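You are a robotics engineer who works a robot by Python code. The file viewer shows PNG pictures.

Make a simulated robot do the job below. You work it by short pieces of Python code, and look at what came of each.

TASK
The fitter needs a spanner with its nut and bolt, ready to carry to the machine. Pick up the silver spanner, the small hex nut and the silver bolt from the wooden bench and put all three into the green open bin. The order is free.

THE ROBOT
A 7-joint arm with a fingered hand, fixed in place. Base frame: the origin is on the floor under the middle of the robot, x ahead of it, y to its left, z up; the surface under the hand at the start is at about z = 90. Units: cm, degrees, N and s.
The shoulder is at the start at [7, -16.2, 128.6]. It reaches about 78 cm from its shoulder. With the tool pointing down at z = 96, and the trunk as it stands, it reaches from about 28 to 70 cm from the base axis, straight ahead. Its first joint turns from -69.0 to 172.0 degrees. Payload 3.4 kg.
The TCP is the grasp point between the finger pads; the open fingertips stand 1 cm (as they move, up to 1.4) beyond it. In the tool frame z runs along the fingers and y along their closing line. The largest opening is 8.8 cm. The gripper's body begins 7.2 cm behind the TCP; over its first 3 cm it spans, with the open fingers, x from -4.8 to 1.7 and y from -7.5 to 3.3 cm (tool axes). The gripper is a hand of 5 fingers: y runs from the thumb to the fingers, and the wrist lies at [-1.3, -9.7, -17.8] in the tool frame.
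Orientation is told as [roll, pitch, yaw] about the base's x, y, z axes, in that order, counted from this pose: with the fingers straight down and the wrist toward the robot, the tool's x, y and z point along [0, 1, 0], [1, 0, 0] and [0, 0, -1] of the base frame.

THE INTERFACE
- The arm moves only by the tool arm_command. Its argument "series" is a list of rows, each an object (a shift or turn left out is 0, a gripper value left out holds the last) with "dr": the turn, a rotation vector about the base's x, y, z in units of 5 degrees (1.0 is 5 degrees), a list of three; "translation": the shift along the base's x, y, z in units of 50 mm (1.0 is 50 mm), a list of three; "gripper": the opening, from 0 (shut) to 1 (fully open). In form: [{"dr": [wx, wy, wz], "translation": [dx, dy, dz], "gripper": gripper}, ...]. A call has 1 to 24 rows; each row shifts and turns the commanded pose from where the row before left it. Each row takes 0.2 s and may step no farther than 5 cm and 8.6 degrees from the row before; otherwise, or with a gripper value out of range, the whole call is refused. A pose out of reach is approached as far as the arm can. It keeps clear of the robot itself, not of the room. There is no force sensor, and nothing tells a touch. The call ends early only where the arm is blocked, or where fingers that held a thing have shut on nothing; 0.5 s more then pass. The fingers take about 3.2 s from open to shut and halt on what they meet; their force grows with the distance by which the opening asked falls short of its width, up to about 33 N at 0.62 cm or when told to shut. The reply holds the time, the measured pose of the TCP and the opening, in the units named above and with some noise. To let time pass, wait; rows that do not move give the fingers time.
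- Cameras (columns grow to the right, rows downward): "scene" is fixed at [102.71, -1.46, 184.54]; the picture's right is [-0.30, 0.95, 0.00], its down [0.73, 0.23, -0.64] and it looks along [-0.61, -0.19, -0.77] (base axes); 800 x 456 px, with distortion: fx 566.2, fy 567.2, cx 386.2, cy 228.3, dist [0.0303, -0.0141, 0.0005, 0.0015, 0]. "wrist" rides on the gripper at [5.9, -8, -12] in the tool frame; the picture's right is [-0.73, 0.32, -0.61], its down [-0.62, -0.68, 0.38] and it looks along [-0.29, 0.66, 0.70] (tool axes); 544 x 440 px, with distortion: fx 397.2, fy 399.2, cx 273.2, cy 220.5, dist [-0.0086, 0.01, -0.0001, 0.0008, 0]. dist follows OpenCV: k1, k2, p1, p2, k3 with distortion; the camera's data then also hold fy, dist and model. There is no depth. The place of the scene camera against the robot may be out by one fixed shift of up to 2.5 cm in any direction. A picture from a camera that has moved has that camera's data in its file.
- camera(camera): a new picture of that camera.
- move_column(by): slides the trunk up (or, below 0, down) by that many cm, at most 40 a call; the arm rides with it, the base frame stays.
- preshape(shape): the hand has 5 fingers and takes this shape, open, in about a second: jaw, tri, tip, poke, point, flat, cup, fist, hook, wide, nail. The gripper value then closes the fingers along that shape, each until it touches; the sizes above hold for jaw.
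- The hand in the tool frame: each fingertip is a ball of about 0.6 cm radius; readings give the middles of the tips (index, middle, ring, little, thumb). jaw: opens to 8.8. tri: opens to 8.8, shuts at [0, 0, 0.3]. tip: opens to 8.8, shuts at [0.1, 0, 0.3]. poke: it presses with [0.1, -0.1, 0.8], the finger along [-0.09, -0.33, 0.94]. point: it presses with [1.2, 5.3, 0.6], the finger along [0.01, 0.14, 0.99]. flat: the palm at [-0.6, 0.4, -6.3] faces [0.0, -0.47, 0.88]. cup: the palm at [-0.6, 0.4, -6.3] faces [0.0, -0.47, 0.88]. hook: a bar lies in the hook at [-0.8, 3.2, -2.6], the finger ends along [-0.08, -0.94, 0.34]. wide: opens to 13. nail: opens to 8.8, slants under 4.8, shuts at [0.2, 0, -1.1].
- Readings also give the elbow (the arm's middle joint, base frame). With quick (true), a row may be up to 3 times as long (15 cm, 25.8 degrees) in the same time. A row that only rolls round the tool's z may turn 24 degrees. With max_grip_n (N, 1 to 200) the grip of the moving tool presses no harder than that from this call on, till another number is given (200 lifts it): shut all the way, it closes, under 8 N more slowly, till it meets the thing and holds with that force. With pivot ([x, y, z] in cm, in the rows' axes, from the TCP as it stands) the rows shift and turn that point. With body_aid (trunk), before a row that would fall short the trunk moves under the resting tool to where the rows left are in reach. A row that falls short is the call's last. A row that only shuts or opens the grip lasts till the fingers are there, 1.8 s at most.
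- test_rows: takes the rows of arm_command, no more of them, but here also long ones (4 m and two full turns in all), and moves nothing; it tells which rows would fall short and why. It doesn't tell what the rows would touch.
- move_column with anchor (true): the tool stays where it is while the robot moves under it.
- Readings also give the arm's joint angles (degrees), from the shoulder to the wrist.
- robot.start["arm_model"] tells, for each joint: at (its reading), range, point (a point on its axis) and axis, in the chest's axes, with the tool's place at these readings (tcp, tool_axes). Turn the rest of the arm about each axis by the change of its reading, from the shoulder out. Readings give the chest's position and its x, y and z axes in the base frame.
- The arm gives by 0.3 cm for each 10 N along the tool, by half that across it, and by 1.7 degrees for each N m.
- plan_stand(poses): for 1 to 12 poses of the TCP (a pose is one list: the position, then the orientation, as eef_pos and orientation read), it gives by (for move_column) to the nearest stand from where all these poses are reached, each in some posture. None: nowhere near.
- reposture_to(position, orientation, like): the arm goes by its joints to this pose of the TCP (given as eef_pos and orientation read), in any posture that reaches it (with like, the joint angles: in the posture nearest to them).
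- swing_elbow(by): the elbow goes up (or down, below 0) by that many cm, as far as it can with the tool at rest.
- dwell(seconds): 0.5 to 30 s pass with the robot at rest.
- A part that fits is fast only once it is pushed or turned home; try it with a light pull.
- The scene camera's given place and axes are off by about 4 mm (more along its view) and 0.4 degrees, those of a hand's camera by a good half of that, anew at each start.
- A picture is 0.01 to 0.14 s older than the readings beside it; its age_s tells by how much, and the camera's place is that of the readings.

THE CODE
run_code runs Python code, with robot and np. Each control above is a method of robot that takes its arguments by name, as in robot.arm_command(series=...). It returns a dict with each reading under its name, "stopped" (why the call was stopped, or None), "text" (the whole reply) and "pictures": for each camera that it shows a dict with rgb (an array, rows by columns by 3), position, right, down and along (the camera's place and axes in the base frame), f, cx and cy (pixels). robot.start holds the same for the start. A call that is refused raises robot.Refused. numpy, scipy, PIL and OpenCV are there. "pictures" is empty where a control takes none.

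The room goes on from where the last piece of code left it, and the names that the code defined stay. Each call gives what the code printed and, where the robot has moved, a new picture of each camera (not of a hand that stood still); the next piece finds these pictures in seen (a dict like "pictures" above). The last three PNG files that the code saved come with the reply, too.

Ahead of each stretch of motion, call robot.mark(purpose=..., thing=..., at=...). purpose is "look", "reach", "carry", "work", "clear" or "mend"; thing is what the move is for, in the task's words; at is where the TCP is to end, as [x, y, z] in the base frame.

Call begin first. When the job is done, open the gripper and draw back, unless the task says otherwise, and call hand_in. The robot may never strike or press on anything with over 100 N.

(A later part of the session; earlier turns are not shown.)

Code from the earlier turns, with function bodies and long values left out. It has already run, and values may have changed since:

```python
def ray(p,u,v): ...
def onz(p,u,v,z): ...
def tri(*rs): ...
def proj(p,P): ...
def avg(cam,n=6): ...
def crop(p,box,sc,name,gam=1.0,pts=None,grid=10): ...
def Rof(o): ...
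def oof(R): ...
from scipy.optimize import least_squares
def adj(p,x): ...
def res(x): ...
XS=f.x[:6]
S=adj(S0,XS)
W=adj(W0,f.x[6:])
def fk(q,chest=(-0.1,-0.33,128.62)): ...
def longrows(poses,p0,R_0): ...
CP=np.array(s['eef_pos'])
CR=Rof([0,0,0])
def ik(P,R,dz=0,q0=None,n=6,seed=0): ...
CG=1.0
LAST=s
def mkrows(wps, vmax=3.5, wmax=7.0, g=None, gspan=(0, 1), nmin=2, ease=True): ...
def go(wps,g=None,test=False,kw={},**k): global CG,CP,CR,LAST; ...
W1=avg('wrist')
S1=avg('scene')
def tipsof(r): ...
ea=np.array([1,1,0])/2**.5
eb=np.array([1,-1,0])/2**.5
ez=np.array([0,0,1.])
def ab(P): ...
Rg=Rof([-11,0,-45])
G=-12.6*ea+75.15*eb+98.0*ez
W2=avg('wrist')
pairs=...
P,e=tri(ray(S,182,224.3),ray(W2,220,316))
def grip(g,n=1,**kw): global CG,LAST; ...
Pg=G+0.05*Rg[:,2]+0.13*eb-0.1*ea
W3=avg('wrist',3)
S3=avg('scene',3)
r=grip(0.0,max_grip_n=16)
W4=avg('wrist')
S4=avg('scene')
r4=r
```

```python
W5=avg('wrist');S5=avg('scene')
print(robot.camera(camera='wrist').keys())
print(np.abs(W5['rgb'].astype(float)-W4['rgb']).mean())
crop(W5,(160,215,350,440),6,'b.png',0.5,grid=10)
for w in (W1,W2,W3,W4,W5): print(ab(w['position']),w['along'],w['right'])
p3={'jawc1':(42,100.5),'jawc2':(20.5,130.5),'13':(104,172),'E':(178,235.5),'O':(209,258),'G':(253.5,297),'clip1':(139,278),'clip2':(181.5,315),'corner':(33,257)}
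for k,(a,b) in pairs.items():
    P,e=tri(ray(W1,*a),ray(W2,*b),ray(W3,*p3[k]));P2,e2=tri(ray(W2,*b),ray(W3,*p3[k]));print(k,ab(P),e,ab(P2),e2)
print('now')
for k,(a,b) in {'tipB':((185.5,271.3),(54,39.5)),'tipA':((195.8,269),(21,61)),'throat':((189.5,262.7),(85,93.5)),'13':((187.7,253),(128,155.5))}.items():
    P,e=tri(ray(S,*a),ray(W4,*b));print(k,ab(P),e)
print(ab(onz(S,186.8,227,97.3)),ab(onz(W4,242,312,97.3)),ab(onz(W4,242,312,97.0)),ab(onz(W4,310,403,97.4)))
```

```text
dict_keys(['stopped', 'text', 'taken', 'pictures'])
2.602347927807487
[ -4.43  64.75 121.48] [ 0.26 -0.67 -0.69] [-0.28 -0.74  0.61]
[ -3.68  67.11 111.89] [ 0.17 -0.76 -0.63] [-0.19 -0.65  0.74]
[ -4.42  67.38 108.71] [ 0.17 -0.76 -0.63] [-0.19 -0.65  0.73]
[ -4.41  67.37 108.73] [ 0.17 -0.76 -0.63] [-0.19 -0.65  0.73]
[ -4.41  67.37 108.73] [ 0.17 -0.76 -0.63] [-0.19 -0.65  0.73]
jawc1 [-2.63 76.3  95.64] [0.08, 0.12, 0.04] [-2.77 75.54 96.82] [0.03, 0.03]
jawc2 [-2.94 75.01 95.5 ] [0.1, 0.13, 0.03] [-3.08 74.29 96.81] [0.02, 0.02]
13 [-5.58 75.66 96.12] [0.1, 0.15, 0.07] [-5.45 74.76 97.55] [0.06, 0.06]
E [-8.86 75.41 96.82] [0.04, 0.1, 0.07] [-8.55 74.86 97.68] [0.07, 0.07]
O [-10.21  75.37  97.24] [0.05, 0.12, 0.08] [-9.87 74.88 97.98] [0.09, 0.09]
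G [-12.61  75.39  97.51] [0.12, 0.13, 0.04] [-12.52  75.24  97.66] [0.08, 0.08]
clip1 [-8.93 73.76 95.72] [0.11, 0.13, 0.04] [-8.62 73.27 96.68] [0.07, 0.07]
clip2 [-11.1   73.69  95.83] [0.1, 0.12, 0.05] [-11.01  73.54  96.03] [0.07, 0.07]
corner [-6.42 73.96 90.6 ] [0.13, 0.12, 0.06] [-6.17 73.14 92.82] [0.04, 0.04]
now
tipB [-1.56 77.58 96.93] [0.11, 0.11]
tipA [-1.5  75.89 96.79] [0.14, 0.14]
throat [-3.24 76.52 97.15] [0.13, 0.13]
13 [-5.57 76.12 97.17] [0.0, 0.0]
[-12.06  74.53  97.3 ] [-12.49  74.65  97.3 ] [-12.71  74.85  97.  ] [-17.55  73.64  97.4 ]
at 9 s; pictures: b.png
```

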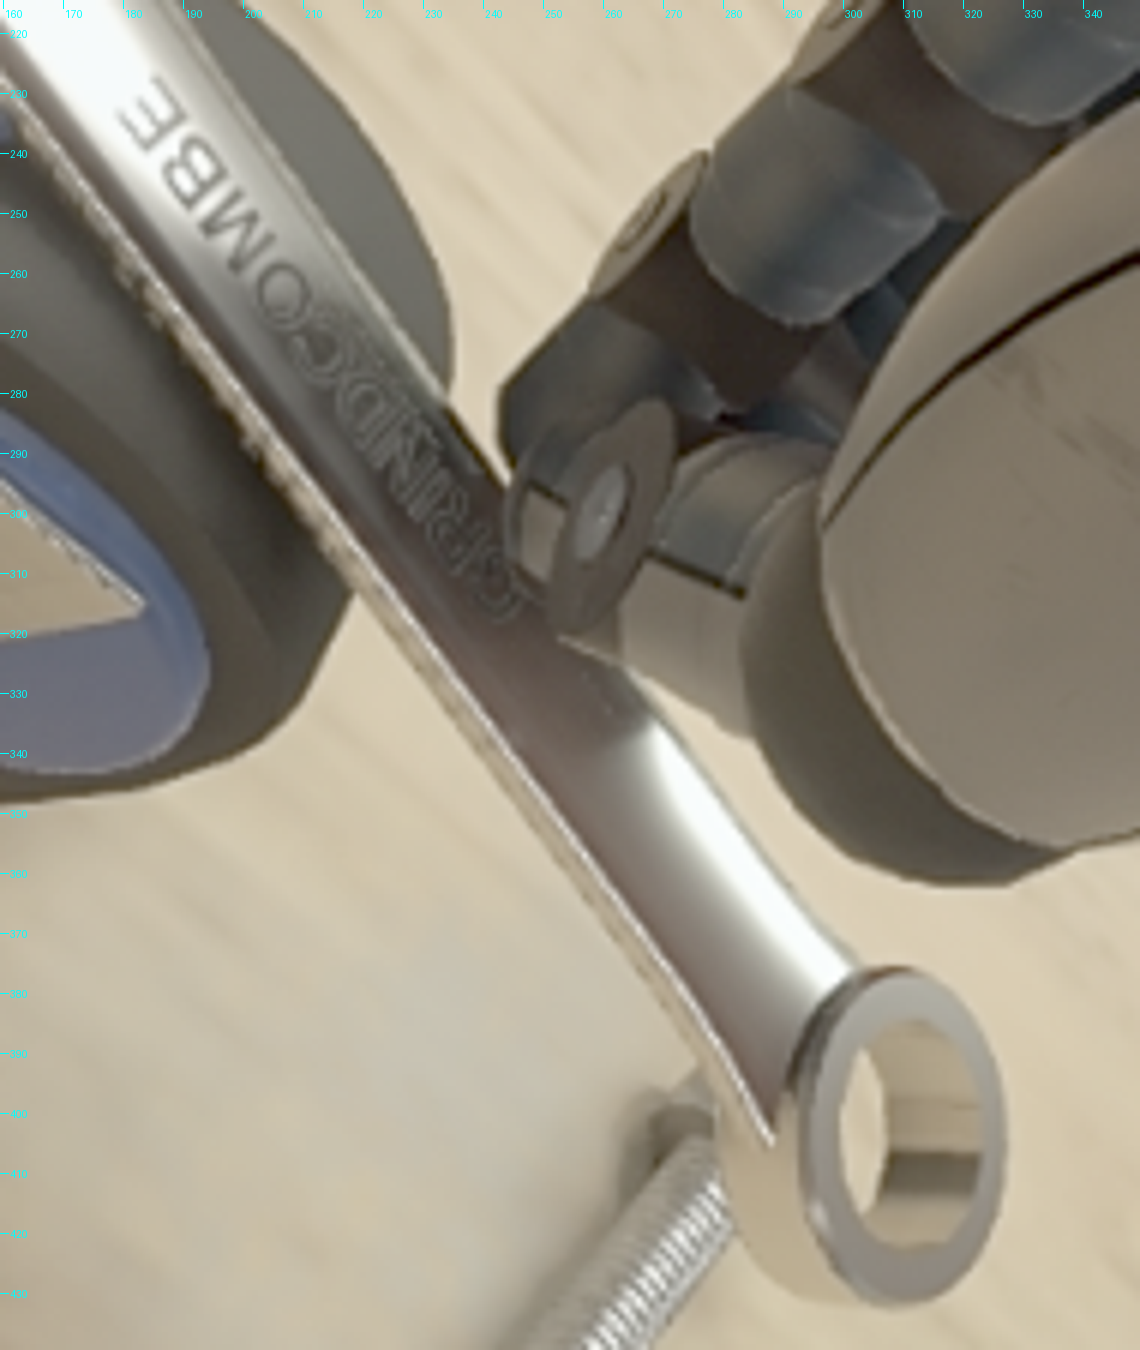

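```python
r3=dict(eef_pos=[44.39,-62.1,98.09],orientation=[-11.1,0.1,-44.9],fingertips=[[0.53, 1.85, 0.32], [-0.89, 1.81, 0.45], [-2.25, 1.84, 0.01], [-3.59, 2.02, -1.02], [-0.03, -1.79, 0.26]])
crop(S3,(155,195,210,250),18,'a.png',0.5,pts=proj(S,tipsof(r3)),grid=5)
crop(S5,(155,195,215,280),14,'b.png',0.5,pts=proj(S,tipsof(r4)),grid=5)
crop(S1,(155,195,215,280),14,'c.png',0.7,grid=5)
print(proj(S,tipsof(r3)),proj(W3,tipsof(r3)))
```

```text
[[173.25 230.53]
 [171.45 225.19]
 [168.71 218.83]
 [164.52 211.31]
 [190.3  221.66]] [[264.11 254.69]
 [286.3  276.31]
 [315.56 291.31]
 [354.99 299.68]
 [242.3  338.54]]
at 9 s; pictures: a.png, b.png, c.png
```

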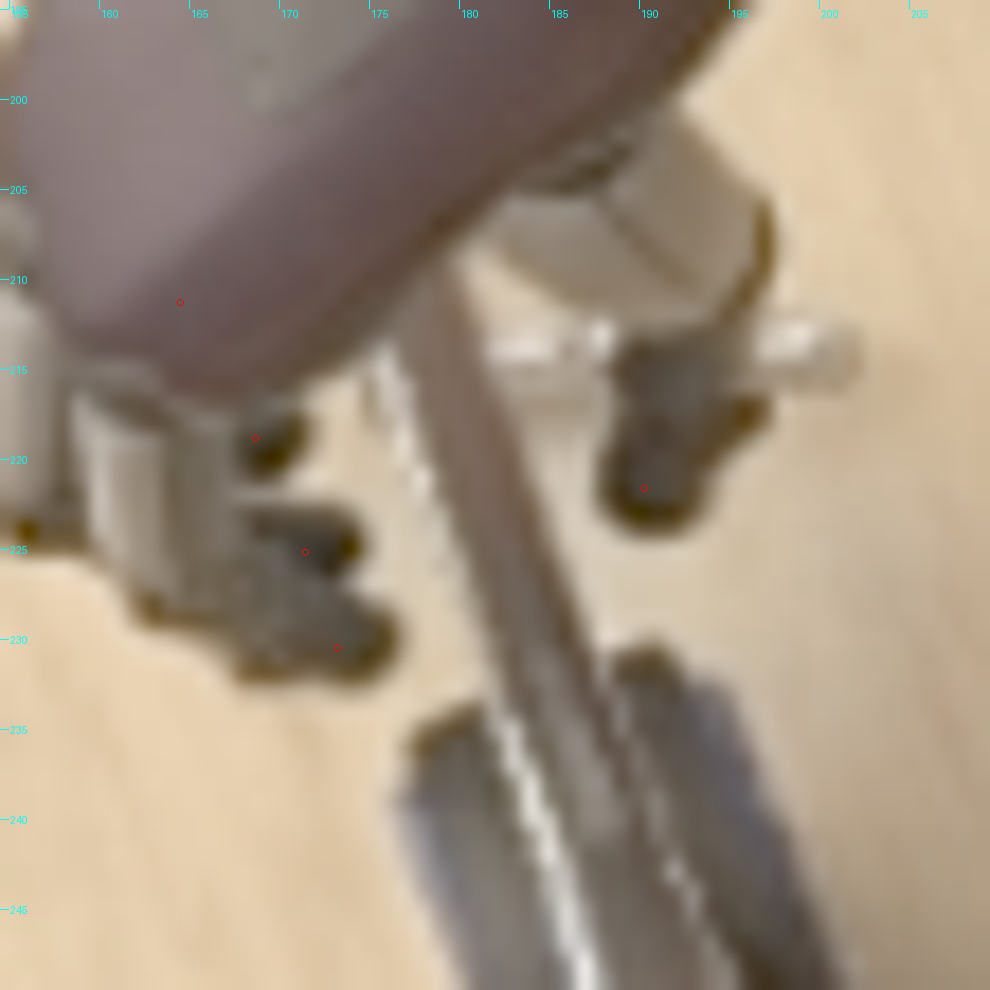

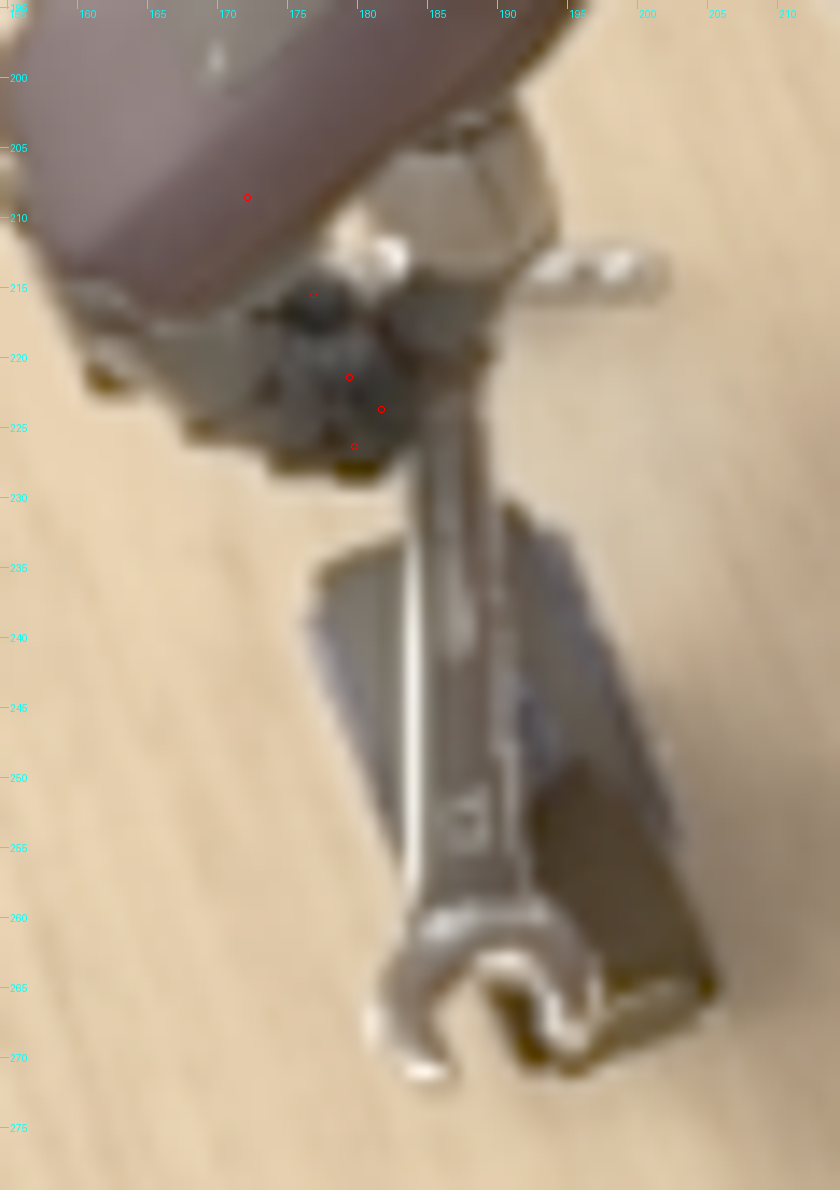

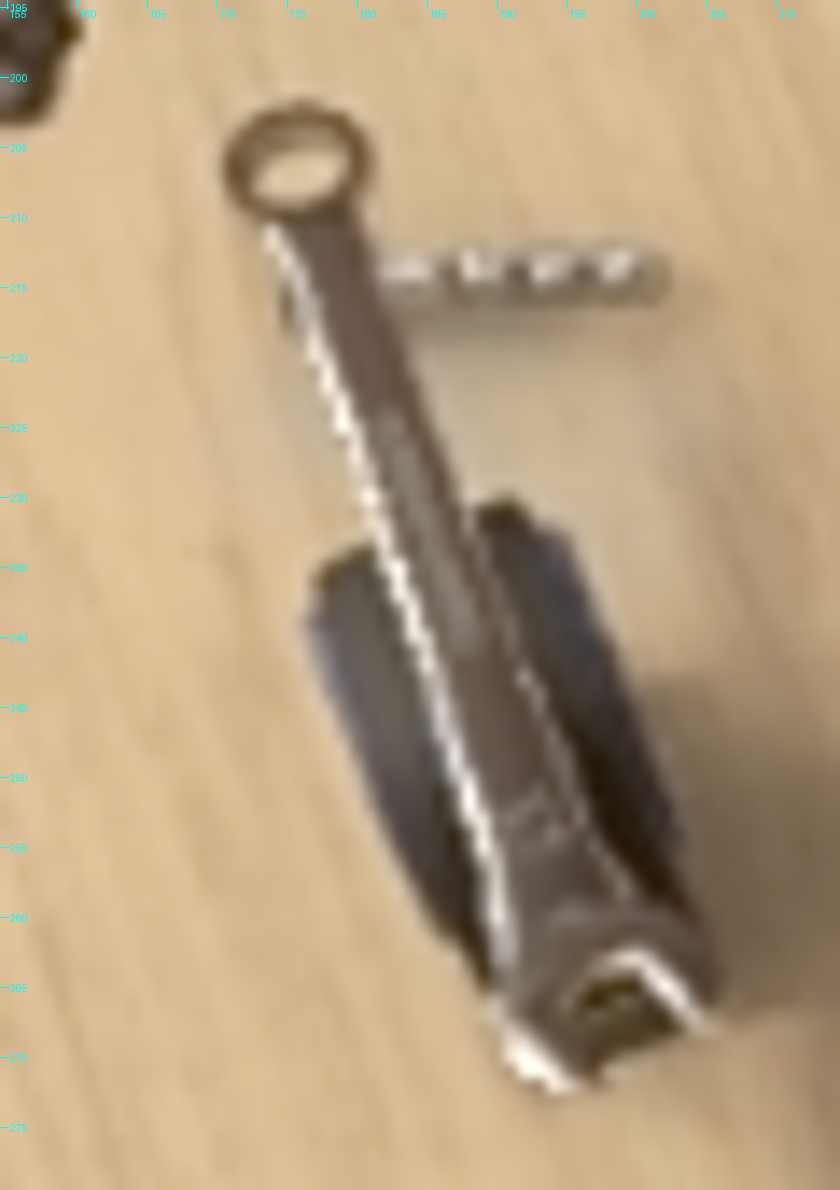

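```python
T3=tipsof(r3)
def res(x):
    Sx=adj(S,np.r_[x[:3],0,0,0]);Wx=adj(W3,x[3:9])
    return np.r_[((proj(Sx,T3[[0,1,2,4]])-[[173.8,229.9],[172,224.7],[169,218.3],[190.7,221.4]])/0.3).ravel(),((proj(Wx,T3[[0,1,4]])-[[262.7,255.3],[286.3,274.3],[240.5,337]])/1.0).ravel(),x[:3]/0.3,x[3:6]/0.1,x[6:9]/0.2]
f=least_squares(res,np.zeros(9));print(f.x,f.cost)
SL=adj(S,np.r_[f.x[:3],0,0,0]);XW=f.x[3:9];W3c=adj(W3,XW);W5c=adj(W5,XW)
old={'throat':((198.8,263.2),(42.3,120.7)),'13':((192.8,253),(104,172)),'Eend':((187.7,240.7),(175,232.7)),'Gend':((182,224),(257.5,299.8))}
new={'throat':((189.7,262.9),(85,93.5)),'13':((187.8,253.1),(128,155.5)),'Eend':((187,241.4),(182,231)),'Gend':((186.3,224.3),(244.5,315.5)),'tipB':((185.8,271.4),(54,39.5)),'tipA':((195.8,269),(21,61))}
for nm,D,w in(('old',old,W3c),('new',new,W5c)):
    Q={}
    for k,(a,b) in D.items():
        P,e=tri(ray(SL,*a),ray(w,*b));Q[k]=P;print(nm,k,ab(P),e,np.linalg.norm(P-Q['throat']).round(2))
print(ab(T3));print(ab(tipsof(r4)))
for z in (97.0,97.3):
  print([ab(onz(W5c,*p,z)) for p in[(233,282),(212,298),(265,330),(246,345),(285,360),(268,375),(302,377),(288,404)]])
```

```text
[ 0.12 -0.04 -0.03 -0.04 -0.01  0.03 -0.01  0.03 -0.01] 3.5514520861894274
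old throat [-3.07 75.19 96.19] [0.21, 0.21] 0.0
old 13 [-5.52 75.36 96.6 ] [0.01, 0.01] 2.49
old Eend [-8.69 75.4  96.93] [0.04, 0.04] 5.67
old Gend [-12.72  75.27  97.75] [0.04, 0.04] 9.78
new throat [-3.25 76.63 96.99] [0.15, 0.15] 0.0
new 13 [-5.62 76.24 97.  ] [0.02, 0.02] 2.41
new Eend [-8.8  75.64 96.84] [0.07, 0.07] 5.64
new Gend [-12.65  74.54  97.4 ] [0.01, 0.01] 9.64
new tipB [-1.55 77.67 96.8 ] [0.09, 0.09] 2.0
new tipA [-1.51 75.99 96.67] [0.12, 0.12] 1.89
[[-12.06  77.15  97.67]
 [-13.48  77.11  97.82]
 [-14.73  77.14  98.51]
 [-15.85  77.33  99.78]
 [-12.61  73.51  97.84]]
[[-12.44  75.7   97.75]
 [-13.48  75.42  98.05]
 [-14.77  75.47  98.58]
 [-15.78  75.79  99.85]
 [-12.56  75.17  98.14]]
[array([-11.77,  75.57,  97.  ]), array([-11.26,  74.39,  97.  ]), array([-14.21,  74.98,  97.  ]), array([-13.6 ,  73.89,  97.  ]), array([-15.84,  74.58,  97.  ]), array([-15.21,  73.55,  97.  ]), array([-17.15,  74.54,  97.  ]), array([-16.8 ,  73.16,  97.  ])]
[array([-11.58,  75.36,  97.3 ]), array([-11.08,  74.21,  97.3 ]), array([-13.96,  74.78,  97.3 ]), array([-13.36,  73.72,  97.3 ]), array([-15.55,  74.4 ,  97.3 ]), array([-14.94,  73.39,  97.3 ]), array([-16.82,  74.36,  97.3 ]), array([-16.49,  73.01,  97.3 ])]
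at 9 s; pictures: none, as the robot has not moved
```

```python
Rg2=Rof([-7,0,-58])
P1=CP+np.array([0,0,1.0]);P2=-13.2*ea+74.5*eb+99.5*ez
robot.mark(purpose='mend',thing='silver spanner',at=P2.tolist())
r=go([(P1,CR),(P2,Rg2)],g=0.32,gspan=(0.35,0.7),vmax=0.4,wmax=4)
W6=avg('wrist');S6=avg('scene');r6=r
crop(W6,(0,40,380,440),4,'a.png',0.6,pts=proj(W6,tipsof(r)),grid=20)
crop(S6,(155,195,215,280),14,'b.png',0.5,pts=proj(SL,tipsof(r)),grid=5)
```

```text
8 rows time: 11.0
eef_pos: [43.48, -61.98, 99.65]
orientation: [-6.9, -0.1, -58.1]
grip_width: 2.78
shape: jaw
fingertips: [[0.53, 2.02, 0.26], [-0.89, 2.02, 0.38], [-2.27, 2.15, -0.04], [-3.49, 2.18, -1.13], [-0.02, -2.12, 0.13]]
joint angles: [33.6, 75.2, -39.0, 70.3, 44.9, -63.5, 56.4]
elbow: [14.08, -45.78, 121.73]
joints allow a turn about the tool's z of: [30.0, -70.0]
trunk travel left (down, up): [-77.2, 16.8]
chest position: [0.03, -0.32, 128.55]
chest axes: [[1.0, 0.0, -0.0001], [0.0, 1.0, 0.0028], [0.0001, -0.0028, 1.0]]
at 11 s; pictures: scene, wrist, a.png, b.png
```

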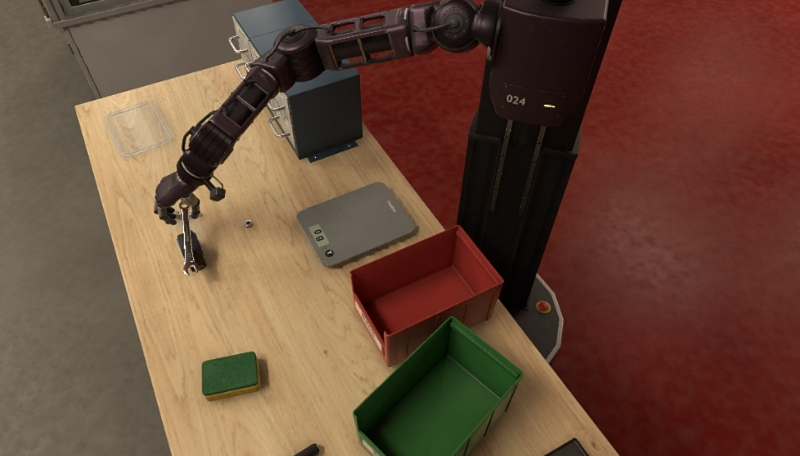

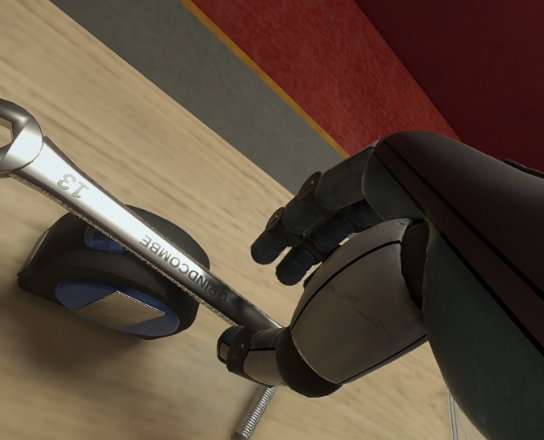

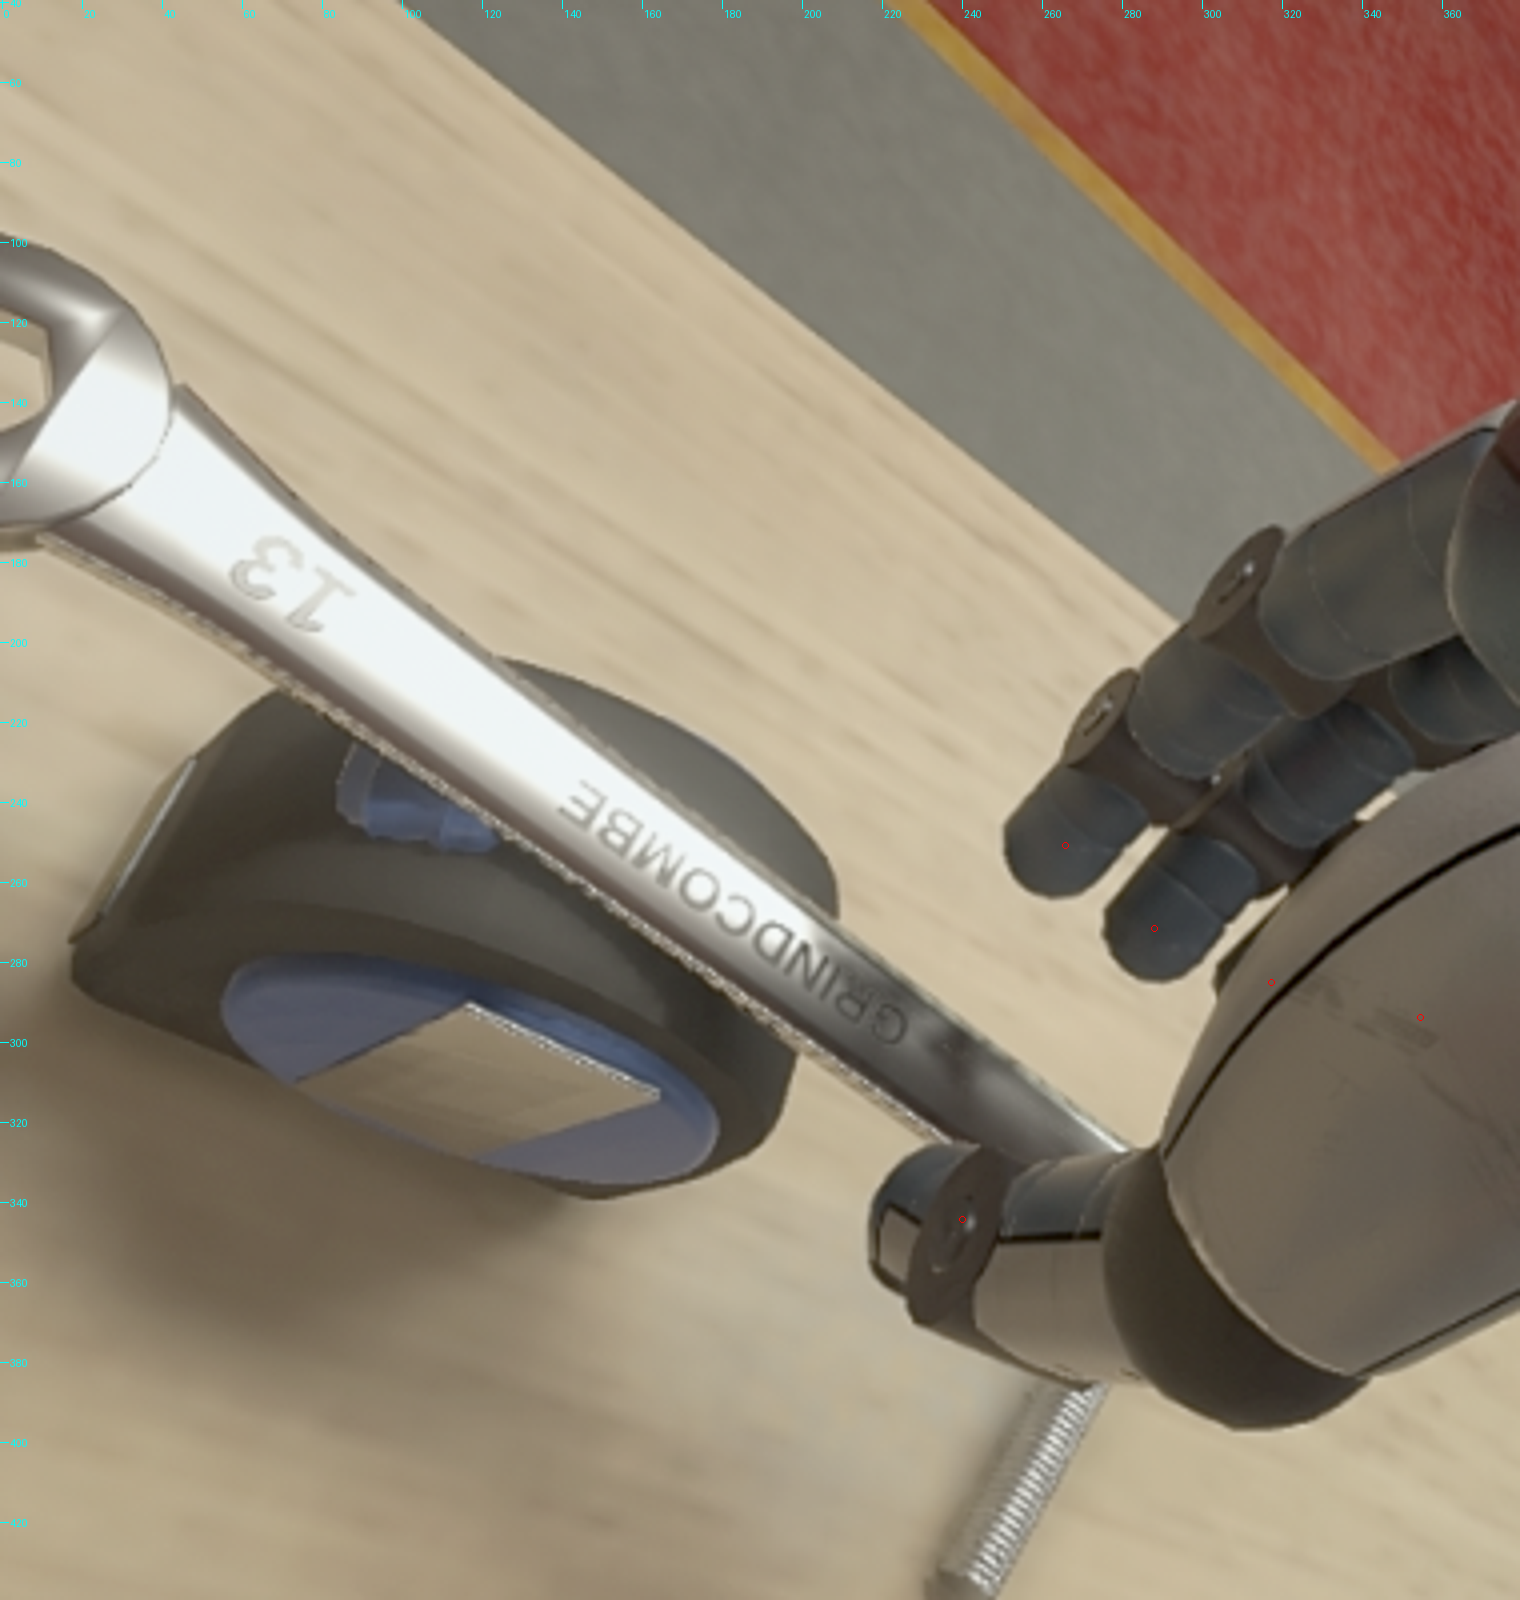

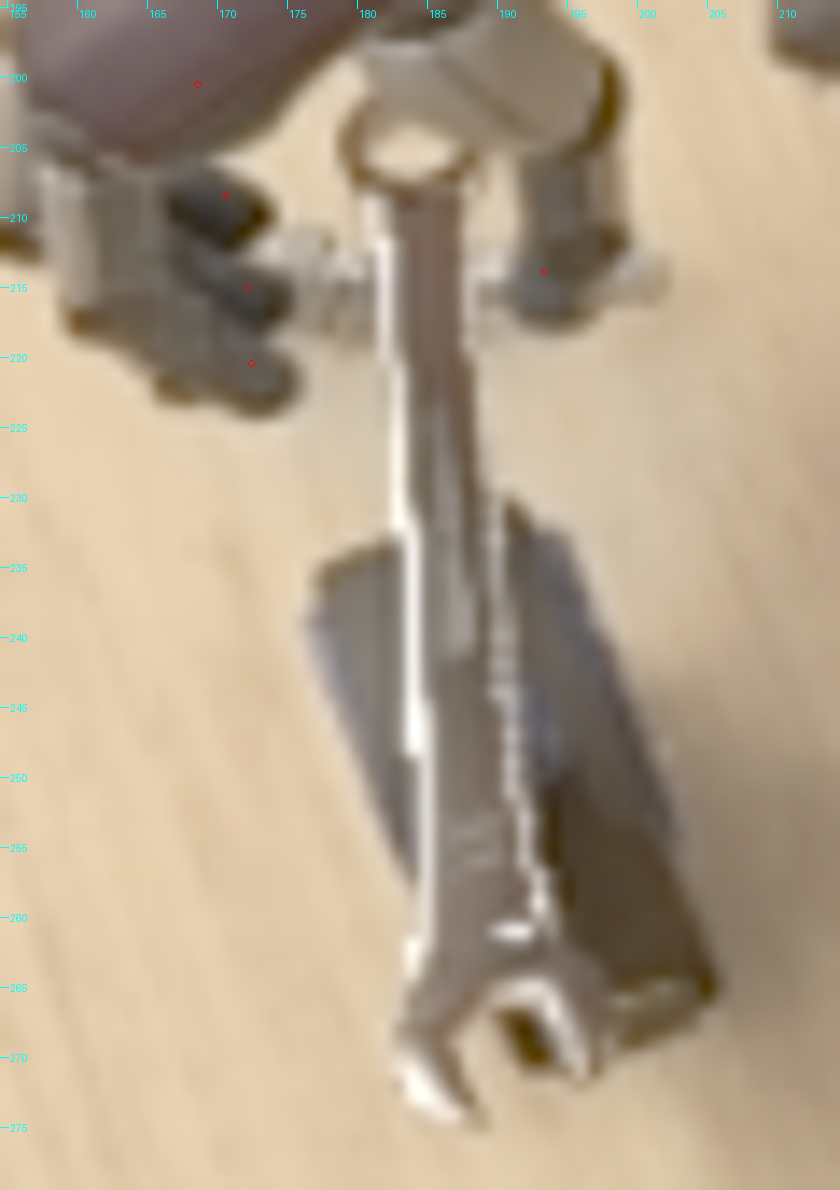

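```python
def localcal(r,Wp,sp,wp,si=[0,1,2,4],wi=[0,1,4]):
    T=tipsof(r)
    def res(x):
        Sx=adj(SL,np.r_[x[:3],0,0,0]);Wx=adj(Wp,x[3:9])
        return np.r_[((proj(Sx,T[si])-sp)/0.3).ravel(),((proj(Wx,T[wi])-wp)/1.0).ravel(),x[:3]/0.3,x[3:6]/0.1,x[6:9]/0.2]
    f=least_squares(res,np.zeros(9));print(f.x,f.cost)
    return adj(SL,np.r_[f.x[:3],0,0,0]),adj(Wp,f.x[3:])
Sc,Wc=localcal(r6,W6,[[173,221.4],[172.4,215.6],[170.8,209.4],[193.8,214.7]],[[264,250.5],[288.5,271],[237,344]])
R6=Rof(r6['orientation']);p6=np.array(r6['eef_pos'])
D={'throat':((191,264.6),(12,140)),'13':((188.5,254.3),(71.5,185.5)),'Eend':((187,241.4),(141.5,241.3)),'Gend':((185.6,223.3),(225,298))}
for k,(a,b) in D.items():
    P,e=tri(ray(Sc,*a),ray(Wc,*b));print(k,ab(P),e,(P-p6)@R6)
def plane(p,a,b):
    o,d1=ray(p,*a);_,d2=ray(p,*b);n=np.cross(d1,d2);n/=np.linalg.norm(n);return n,n@o
n1,c1=plane(Sc,(184.3,211),(188.2,254));n2,c2=plane(Wc,(71.5,185.5),(225,298))
for x in (-3,0,3,7):
    P=np.linalg.solve(np.array([n1,n2,R6[:,0]]),[c1,c2,R6[:,0]@p6+x]);print(ab(P),(P-p6)@R6)
print(p6-CP)
```

```text
[-0.1  -0.09  0.11 -0.04 -0.07  0.    0.01  0.05  0.03] 4.315432374044605
throat [-3.33 76.58 96.56] [0.19, 0.19] [10.25 -0.26  1.87]
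13 [-5.7  76.22 96.78] [0.03, 0.03] [ 7.85 -0.08  1.94]
Eend [-8.89 75.59 96.88] [0.02, 0.02] [4.61 0.03 2.23]
Gend [-12.63  74.57  97.97] [0.01, 0.01] [ 0.63 -0.11  1.62]
[-16.18  73.84  98.31] [-3.   -0.01  1.72]
[-13.28  74.5   97.9 ] [ 0.   -0.02  1.76]
[-10.38  75.16  97.49] [ 3.   -0.04  1.81]
[-6.52 76.04 96.95] [ 7.   -0.06  1.88]
[0.13 0.03 0.15]
at 11 s; pictures: none, as the robot has not moved
```

```python
Pg=CP+2.0*Rg2[:,2]+0.3*Rg2[:,0]
robot.mark(purpose='mend',thing='silver spanner',at=Pg.tolist())
r=go([(Pg,Rg2)],g=0.21,vmax=0.8,gspan=(0.4,1))
W7=avg('wrist');S7=avg('scene');r7=r
crop(W7,(0,40,380,440),4,'a.png',0.6,pts=proj(W7,tipsof(r)),grid=20)
crop(S7,(155,195,215,280),14,'b.png',0.5,pts=proj(SL,tipsof(r)),grid=5)
```

```text
4 rows time: 12.3
eef_pos: [43.7, -61.94, 97.52]
orientation: [-6.9, -0.1, -57.8]
grip_width: 1.9
shape: jaw
fingertips: [[0.55, 1.39, 0.35], [-0.94, 1.54, 0.3], [-2.29, 1.48, 0.03], [-3.52, 1.64, -1.14], [0.02, -1.31, 0.23]]
joint angles: [32.6, 73.2, -39.4, 68.0, 43.6, -61.2, 56.8]
elbow: [14.49, -45.26, 120.69]
joints allow a turn about the tool's z of: [30.0, -70.0]
trunk travel left (down, up): [-77.2, 16.8]
chest position: [0.04, -0.31, 128.55]
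chest axes: [[1.0, 0.0, -0.0002], [0.0, 1.0, 0.0027], [0.0002, -0.0027, 1.0]]
at 12 s; pictures: scene, wrist, a.png, b.png
```

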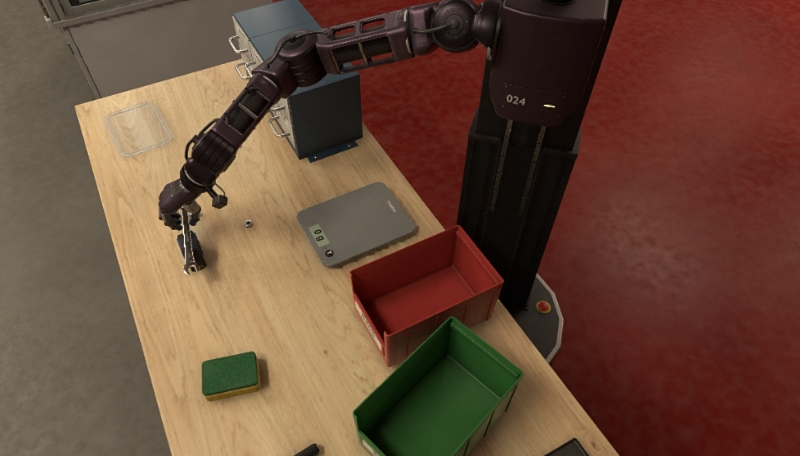

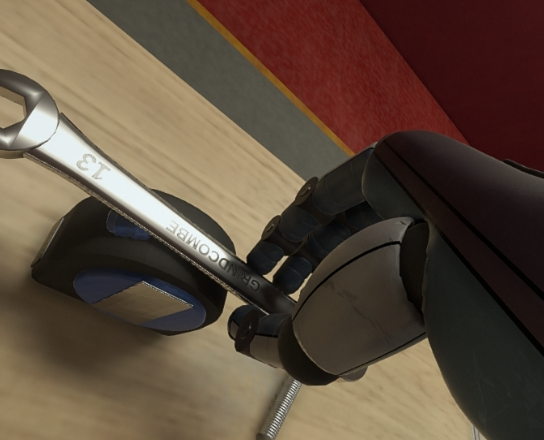

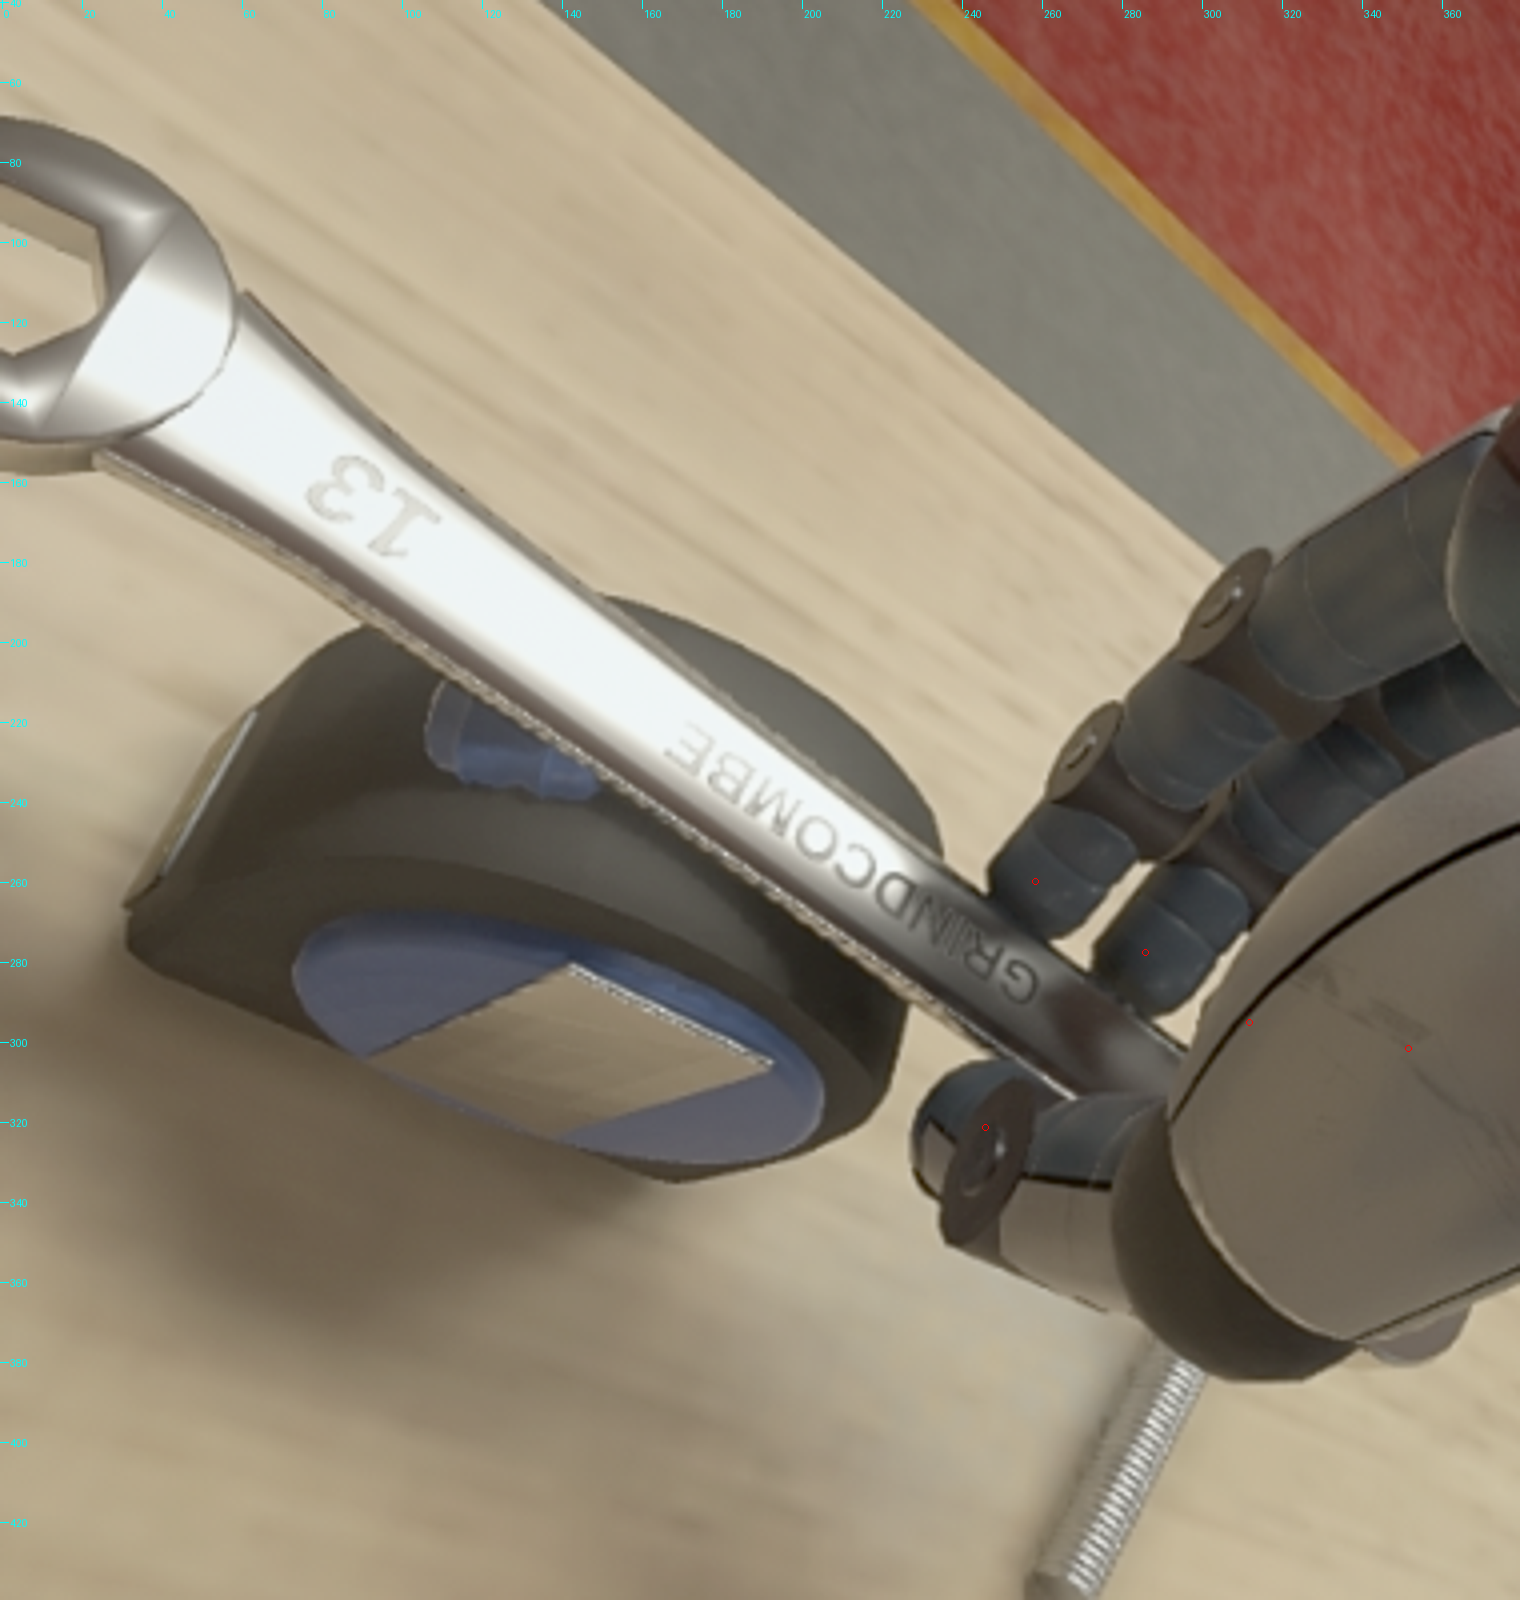

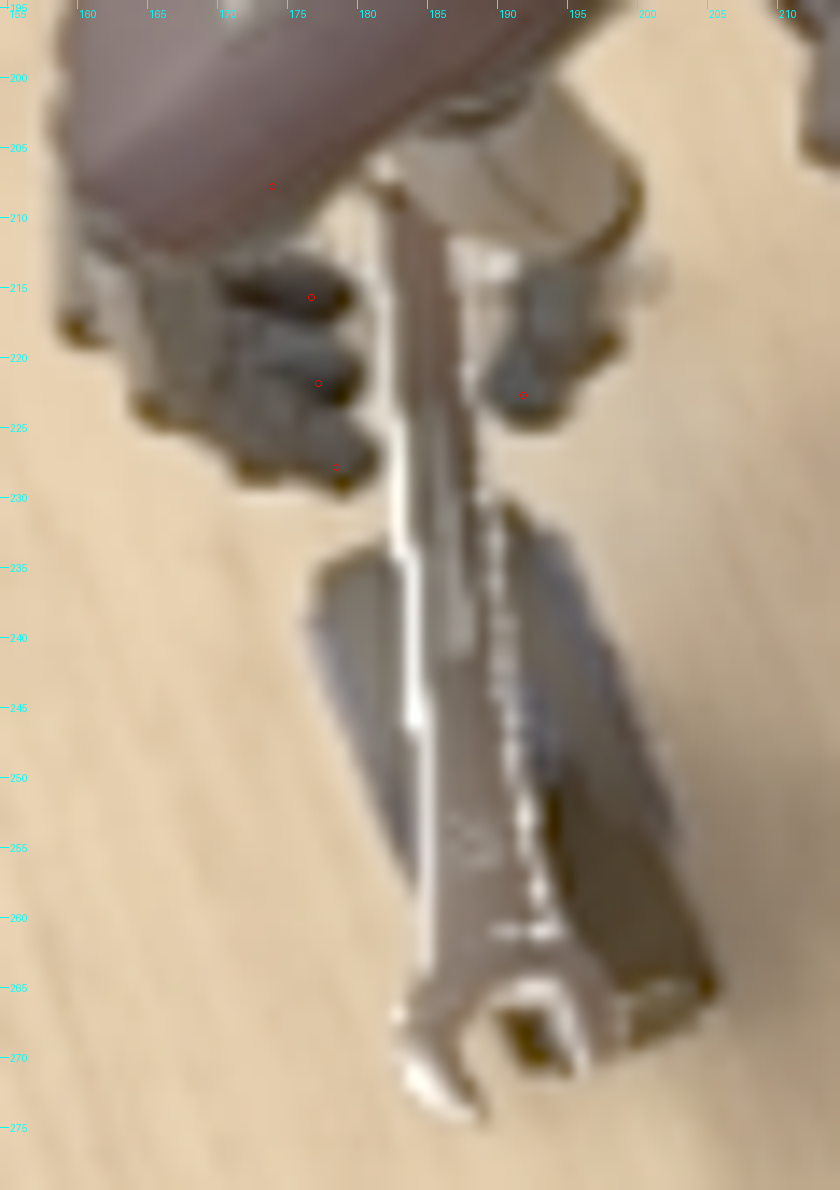

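```python
robot.mark(purpose='reach',thing='silver spanner',at=CP.tolist())
r=grip(0.0,max_grip_n=7)
W8=avg('wrist');S8=avg('scene');r8=r
crop(W8,(0,40,380,440),4,'a.png',0.6,pts=proj(W8,tipsof(r)),grid=20)
crop(S8,(155,195,215,280),14,'b.png',0.5,pts=proj(SL,tipsof(r)),grid=5)
```

```text
time: 13.7
eef_pos: [43.71, -61.96, 97.52]
orientation: [-6.9, -0.1, -57.8]
grip_width: 0.77
shape: jaw
fingertips: [[0.38, 0.65, 0.18], [-0.94, 0.7, 0.18], [-2.24, 0.63, 0.01], [-3.64, 0.65, -1.11], [-0.06, -0.22, -0.08]]
joint angles: [32.6, 73.2, -39.4, 68.0, 43.6, -61.3, 56.8]
elbow: [14.49, -45.26, 120.69]
joints allow a turn about the tool's z of: [30.0, -70.0]
trunk travel left (down, up): [-77.2, 16.8]
chest position: [0.05, -0.32, 128.55]
chest axes: [[1.0, 0.0, -0.0003], [0.0, 1.0, 0.0028], [0.0003, -0.0028, 1.0]]
at 14 s; pictures: scene, wrist, a.png, b.png
```

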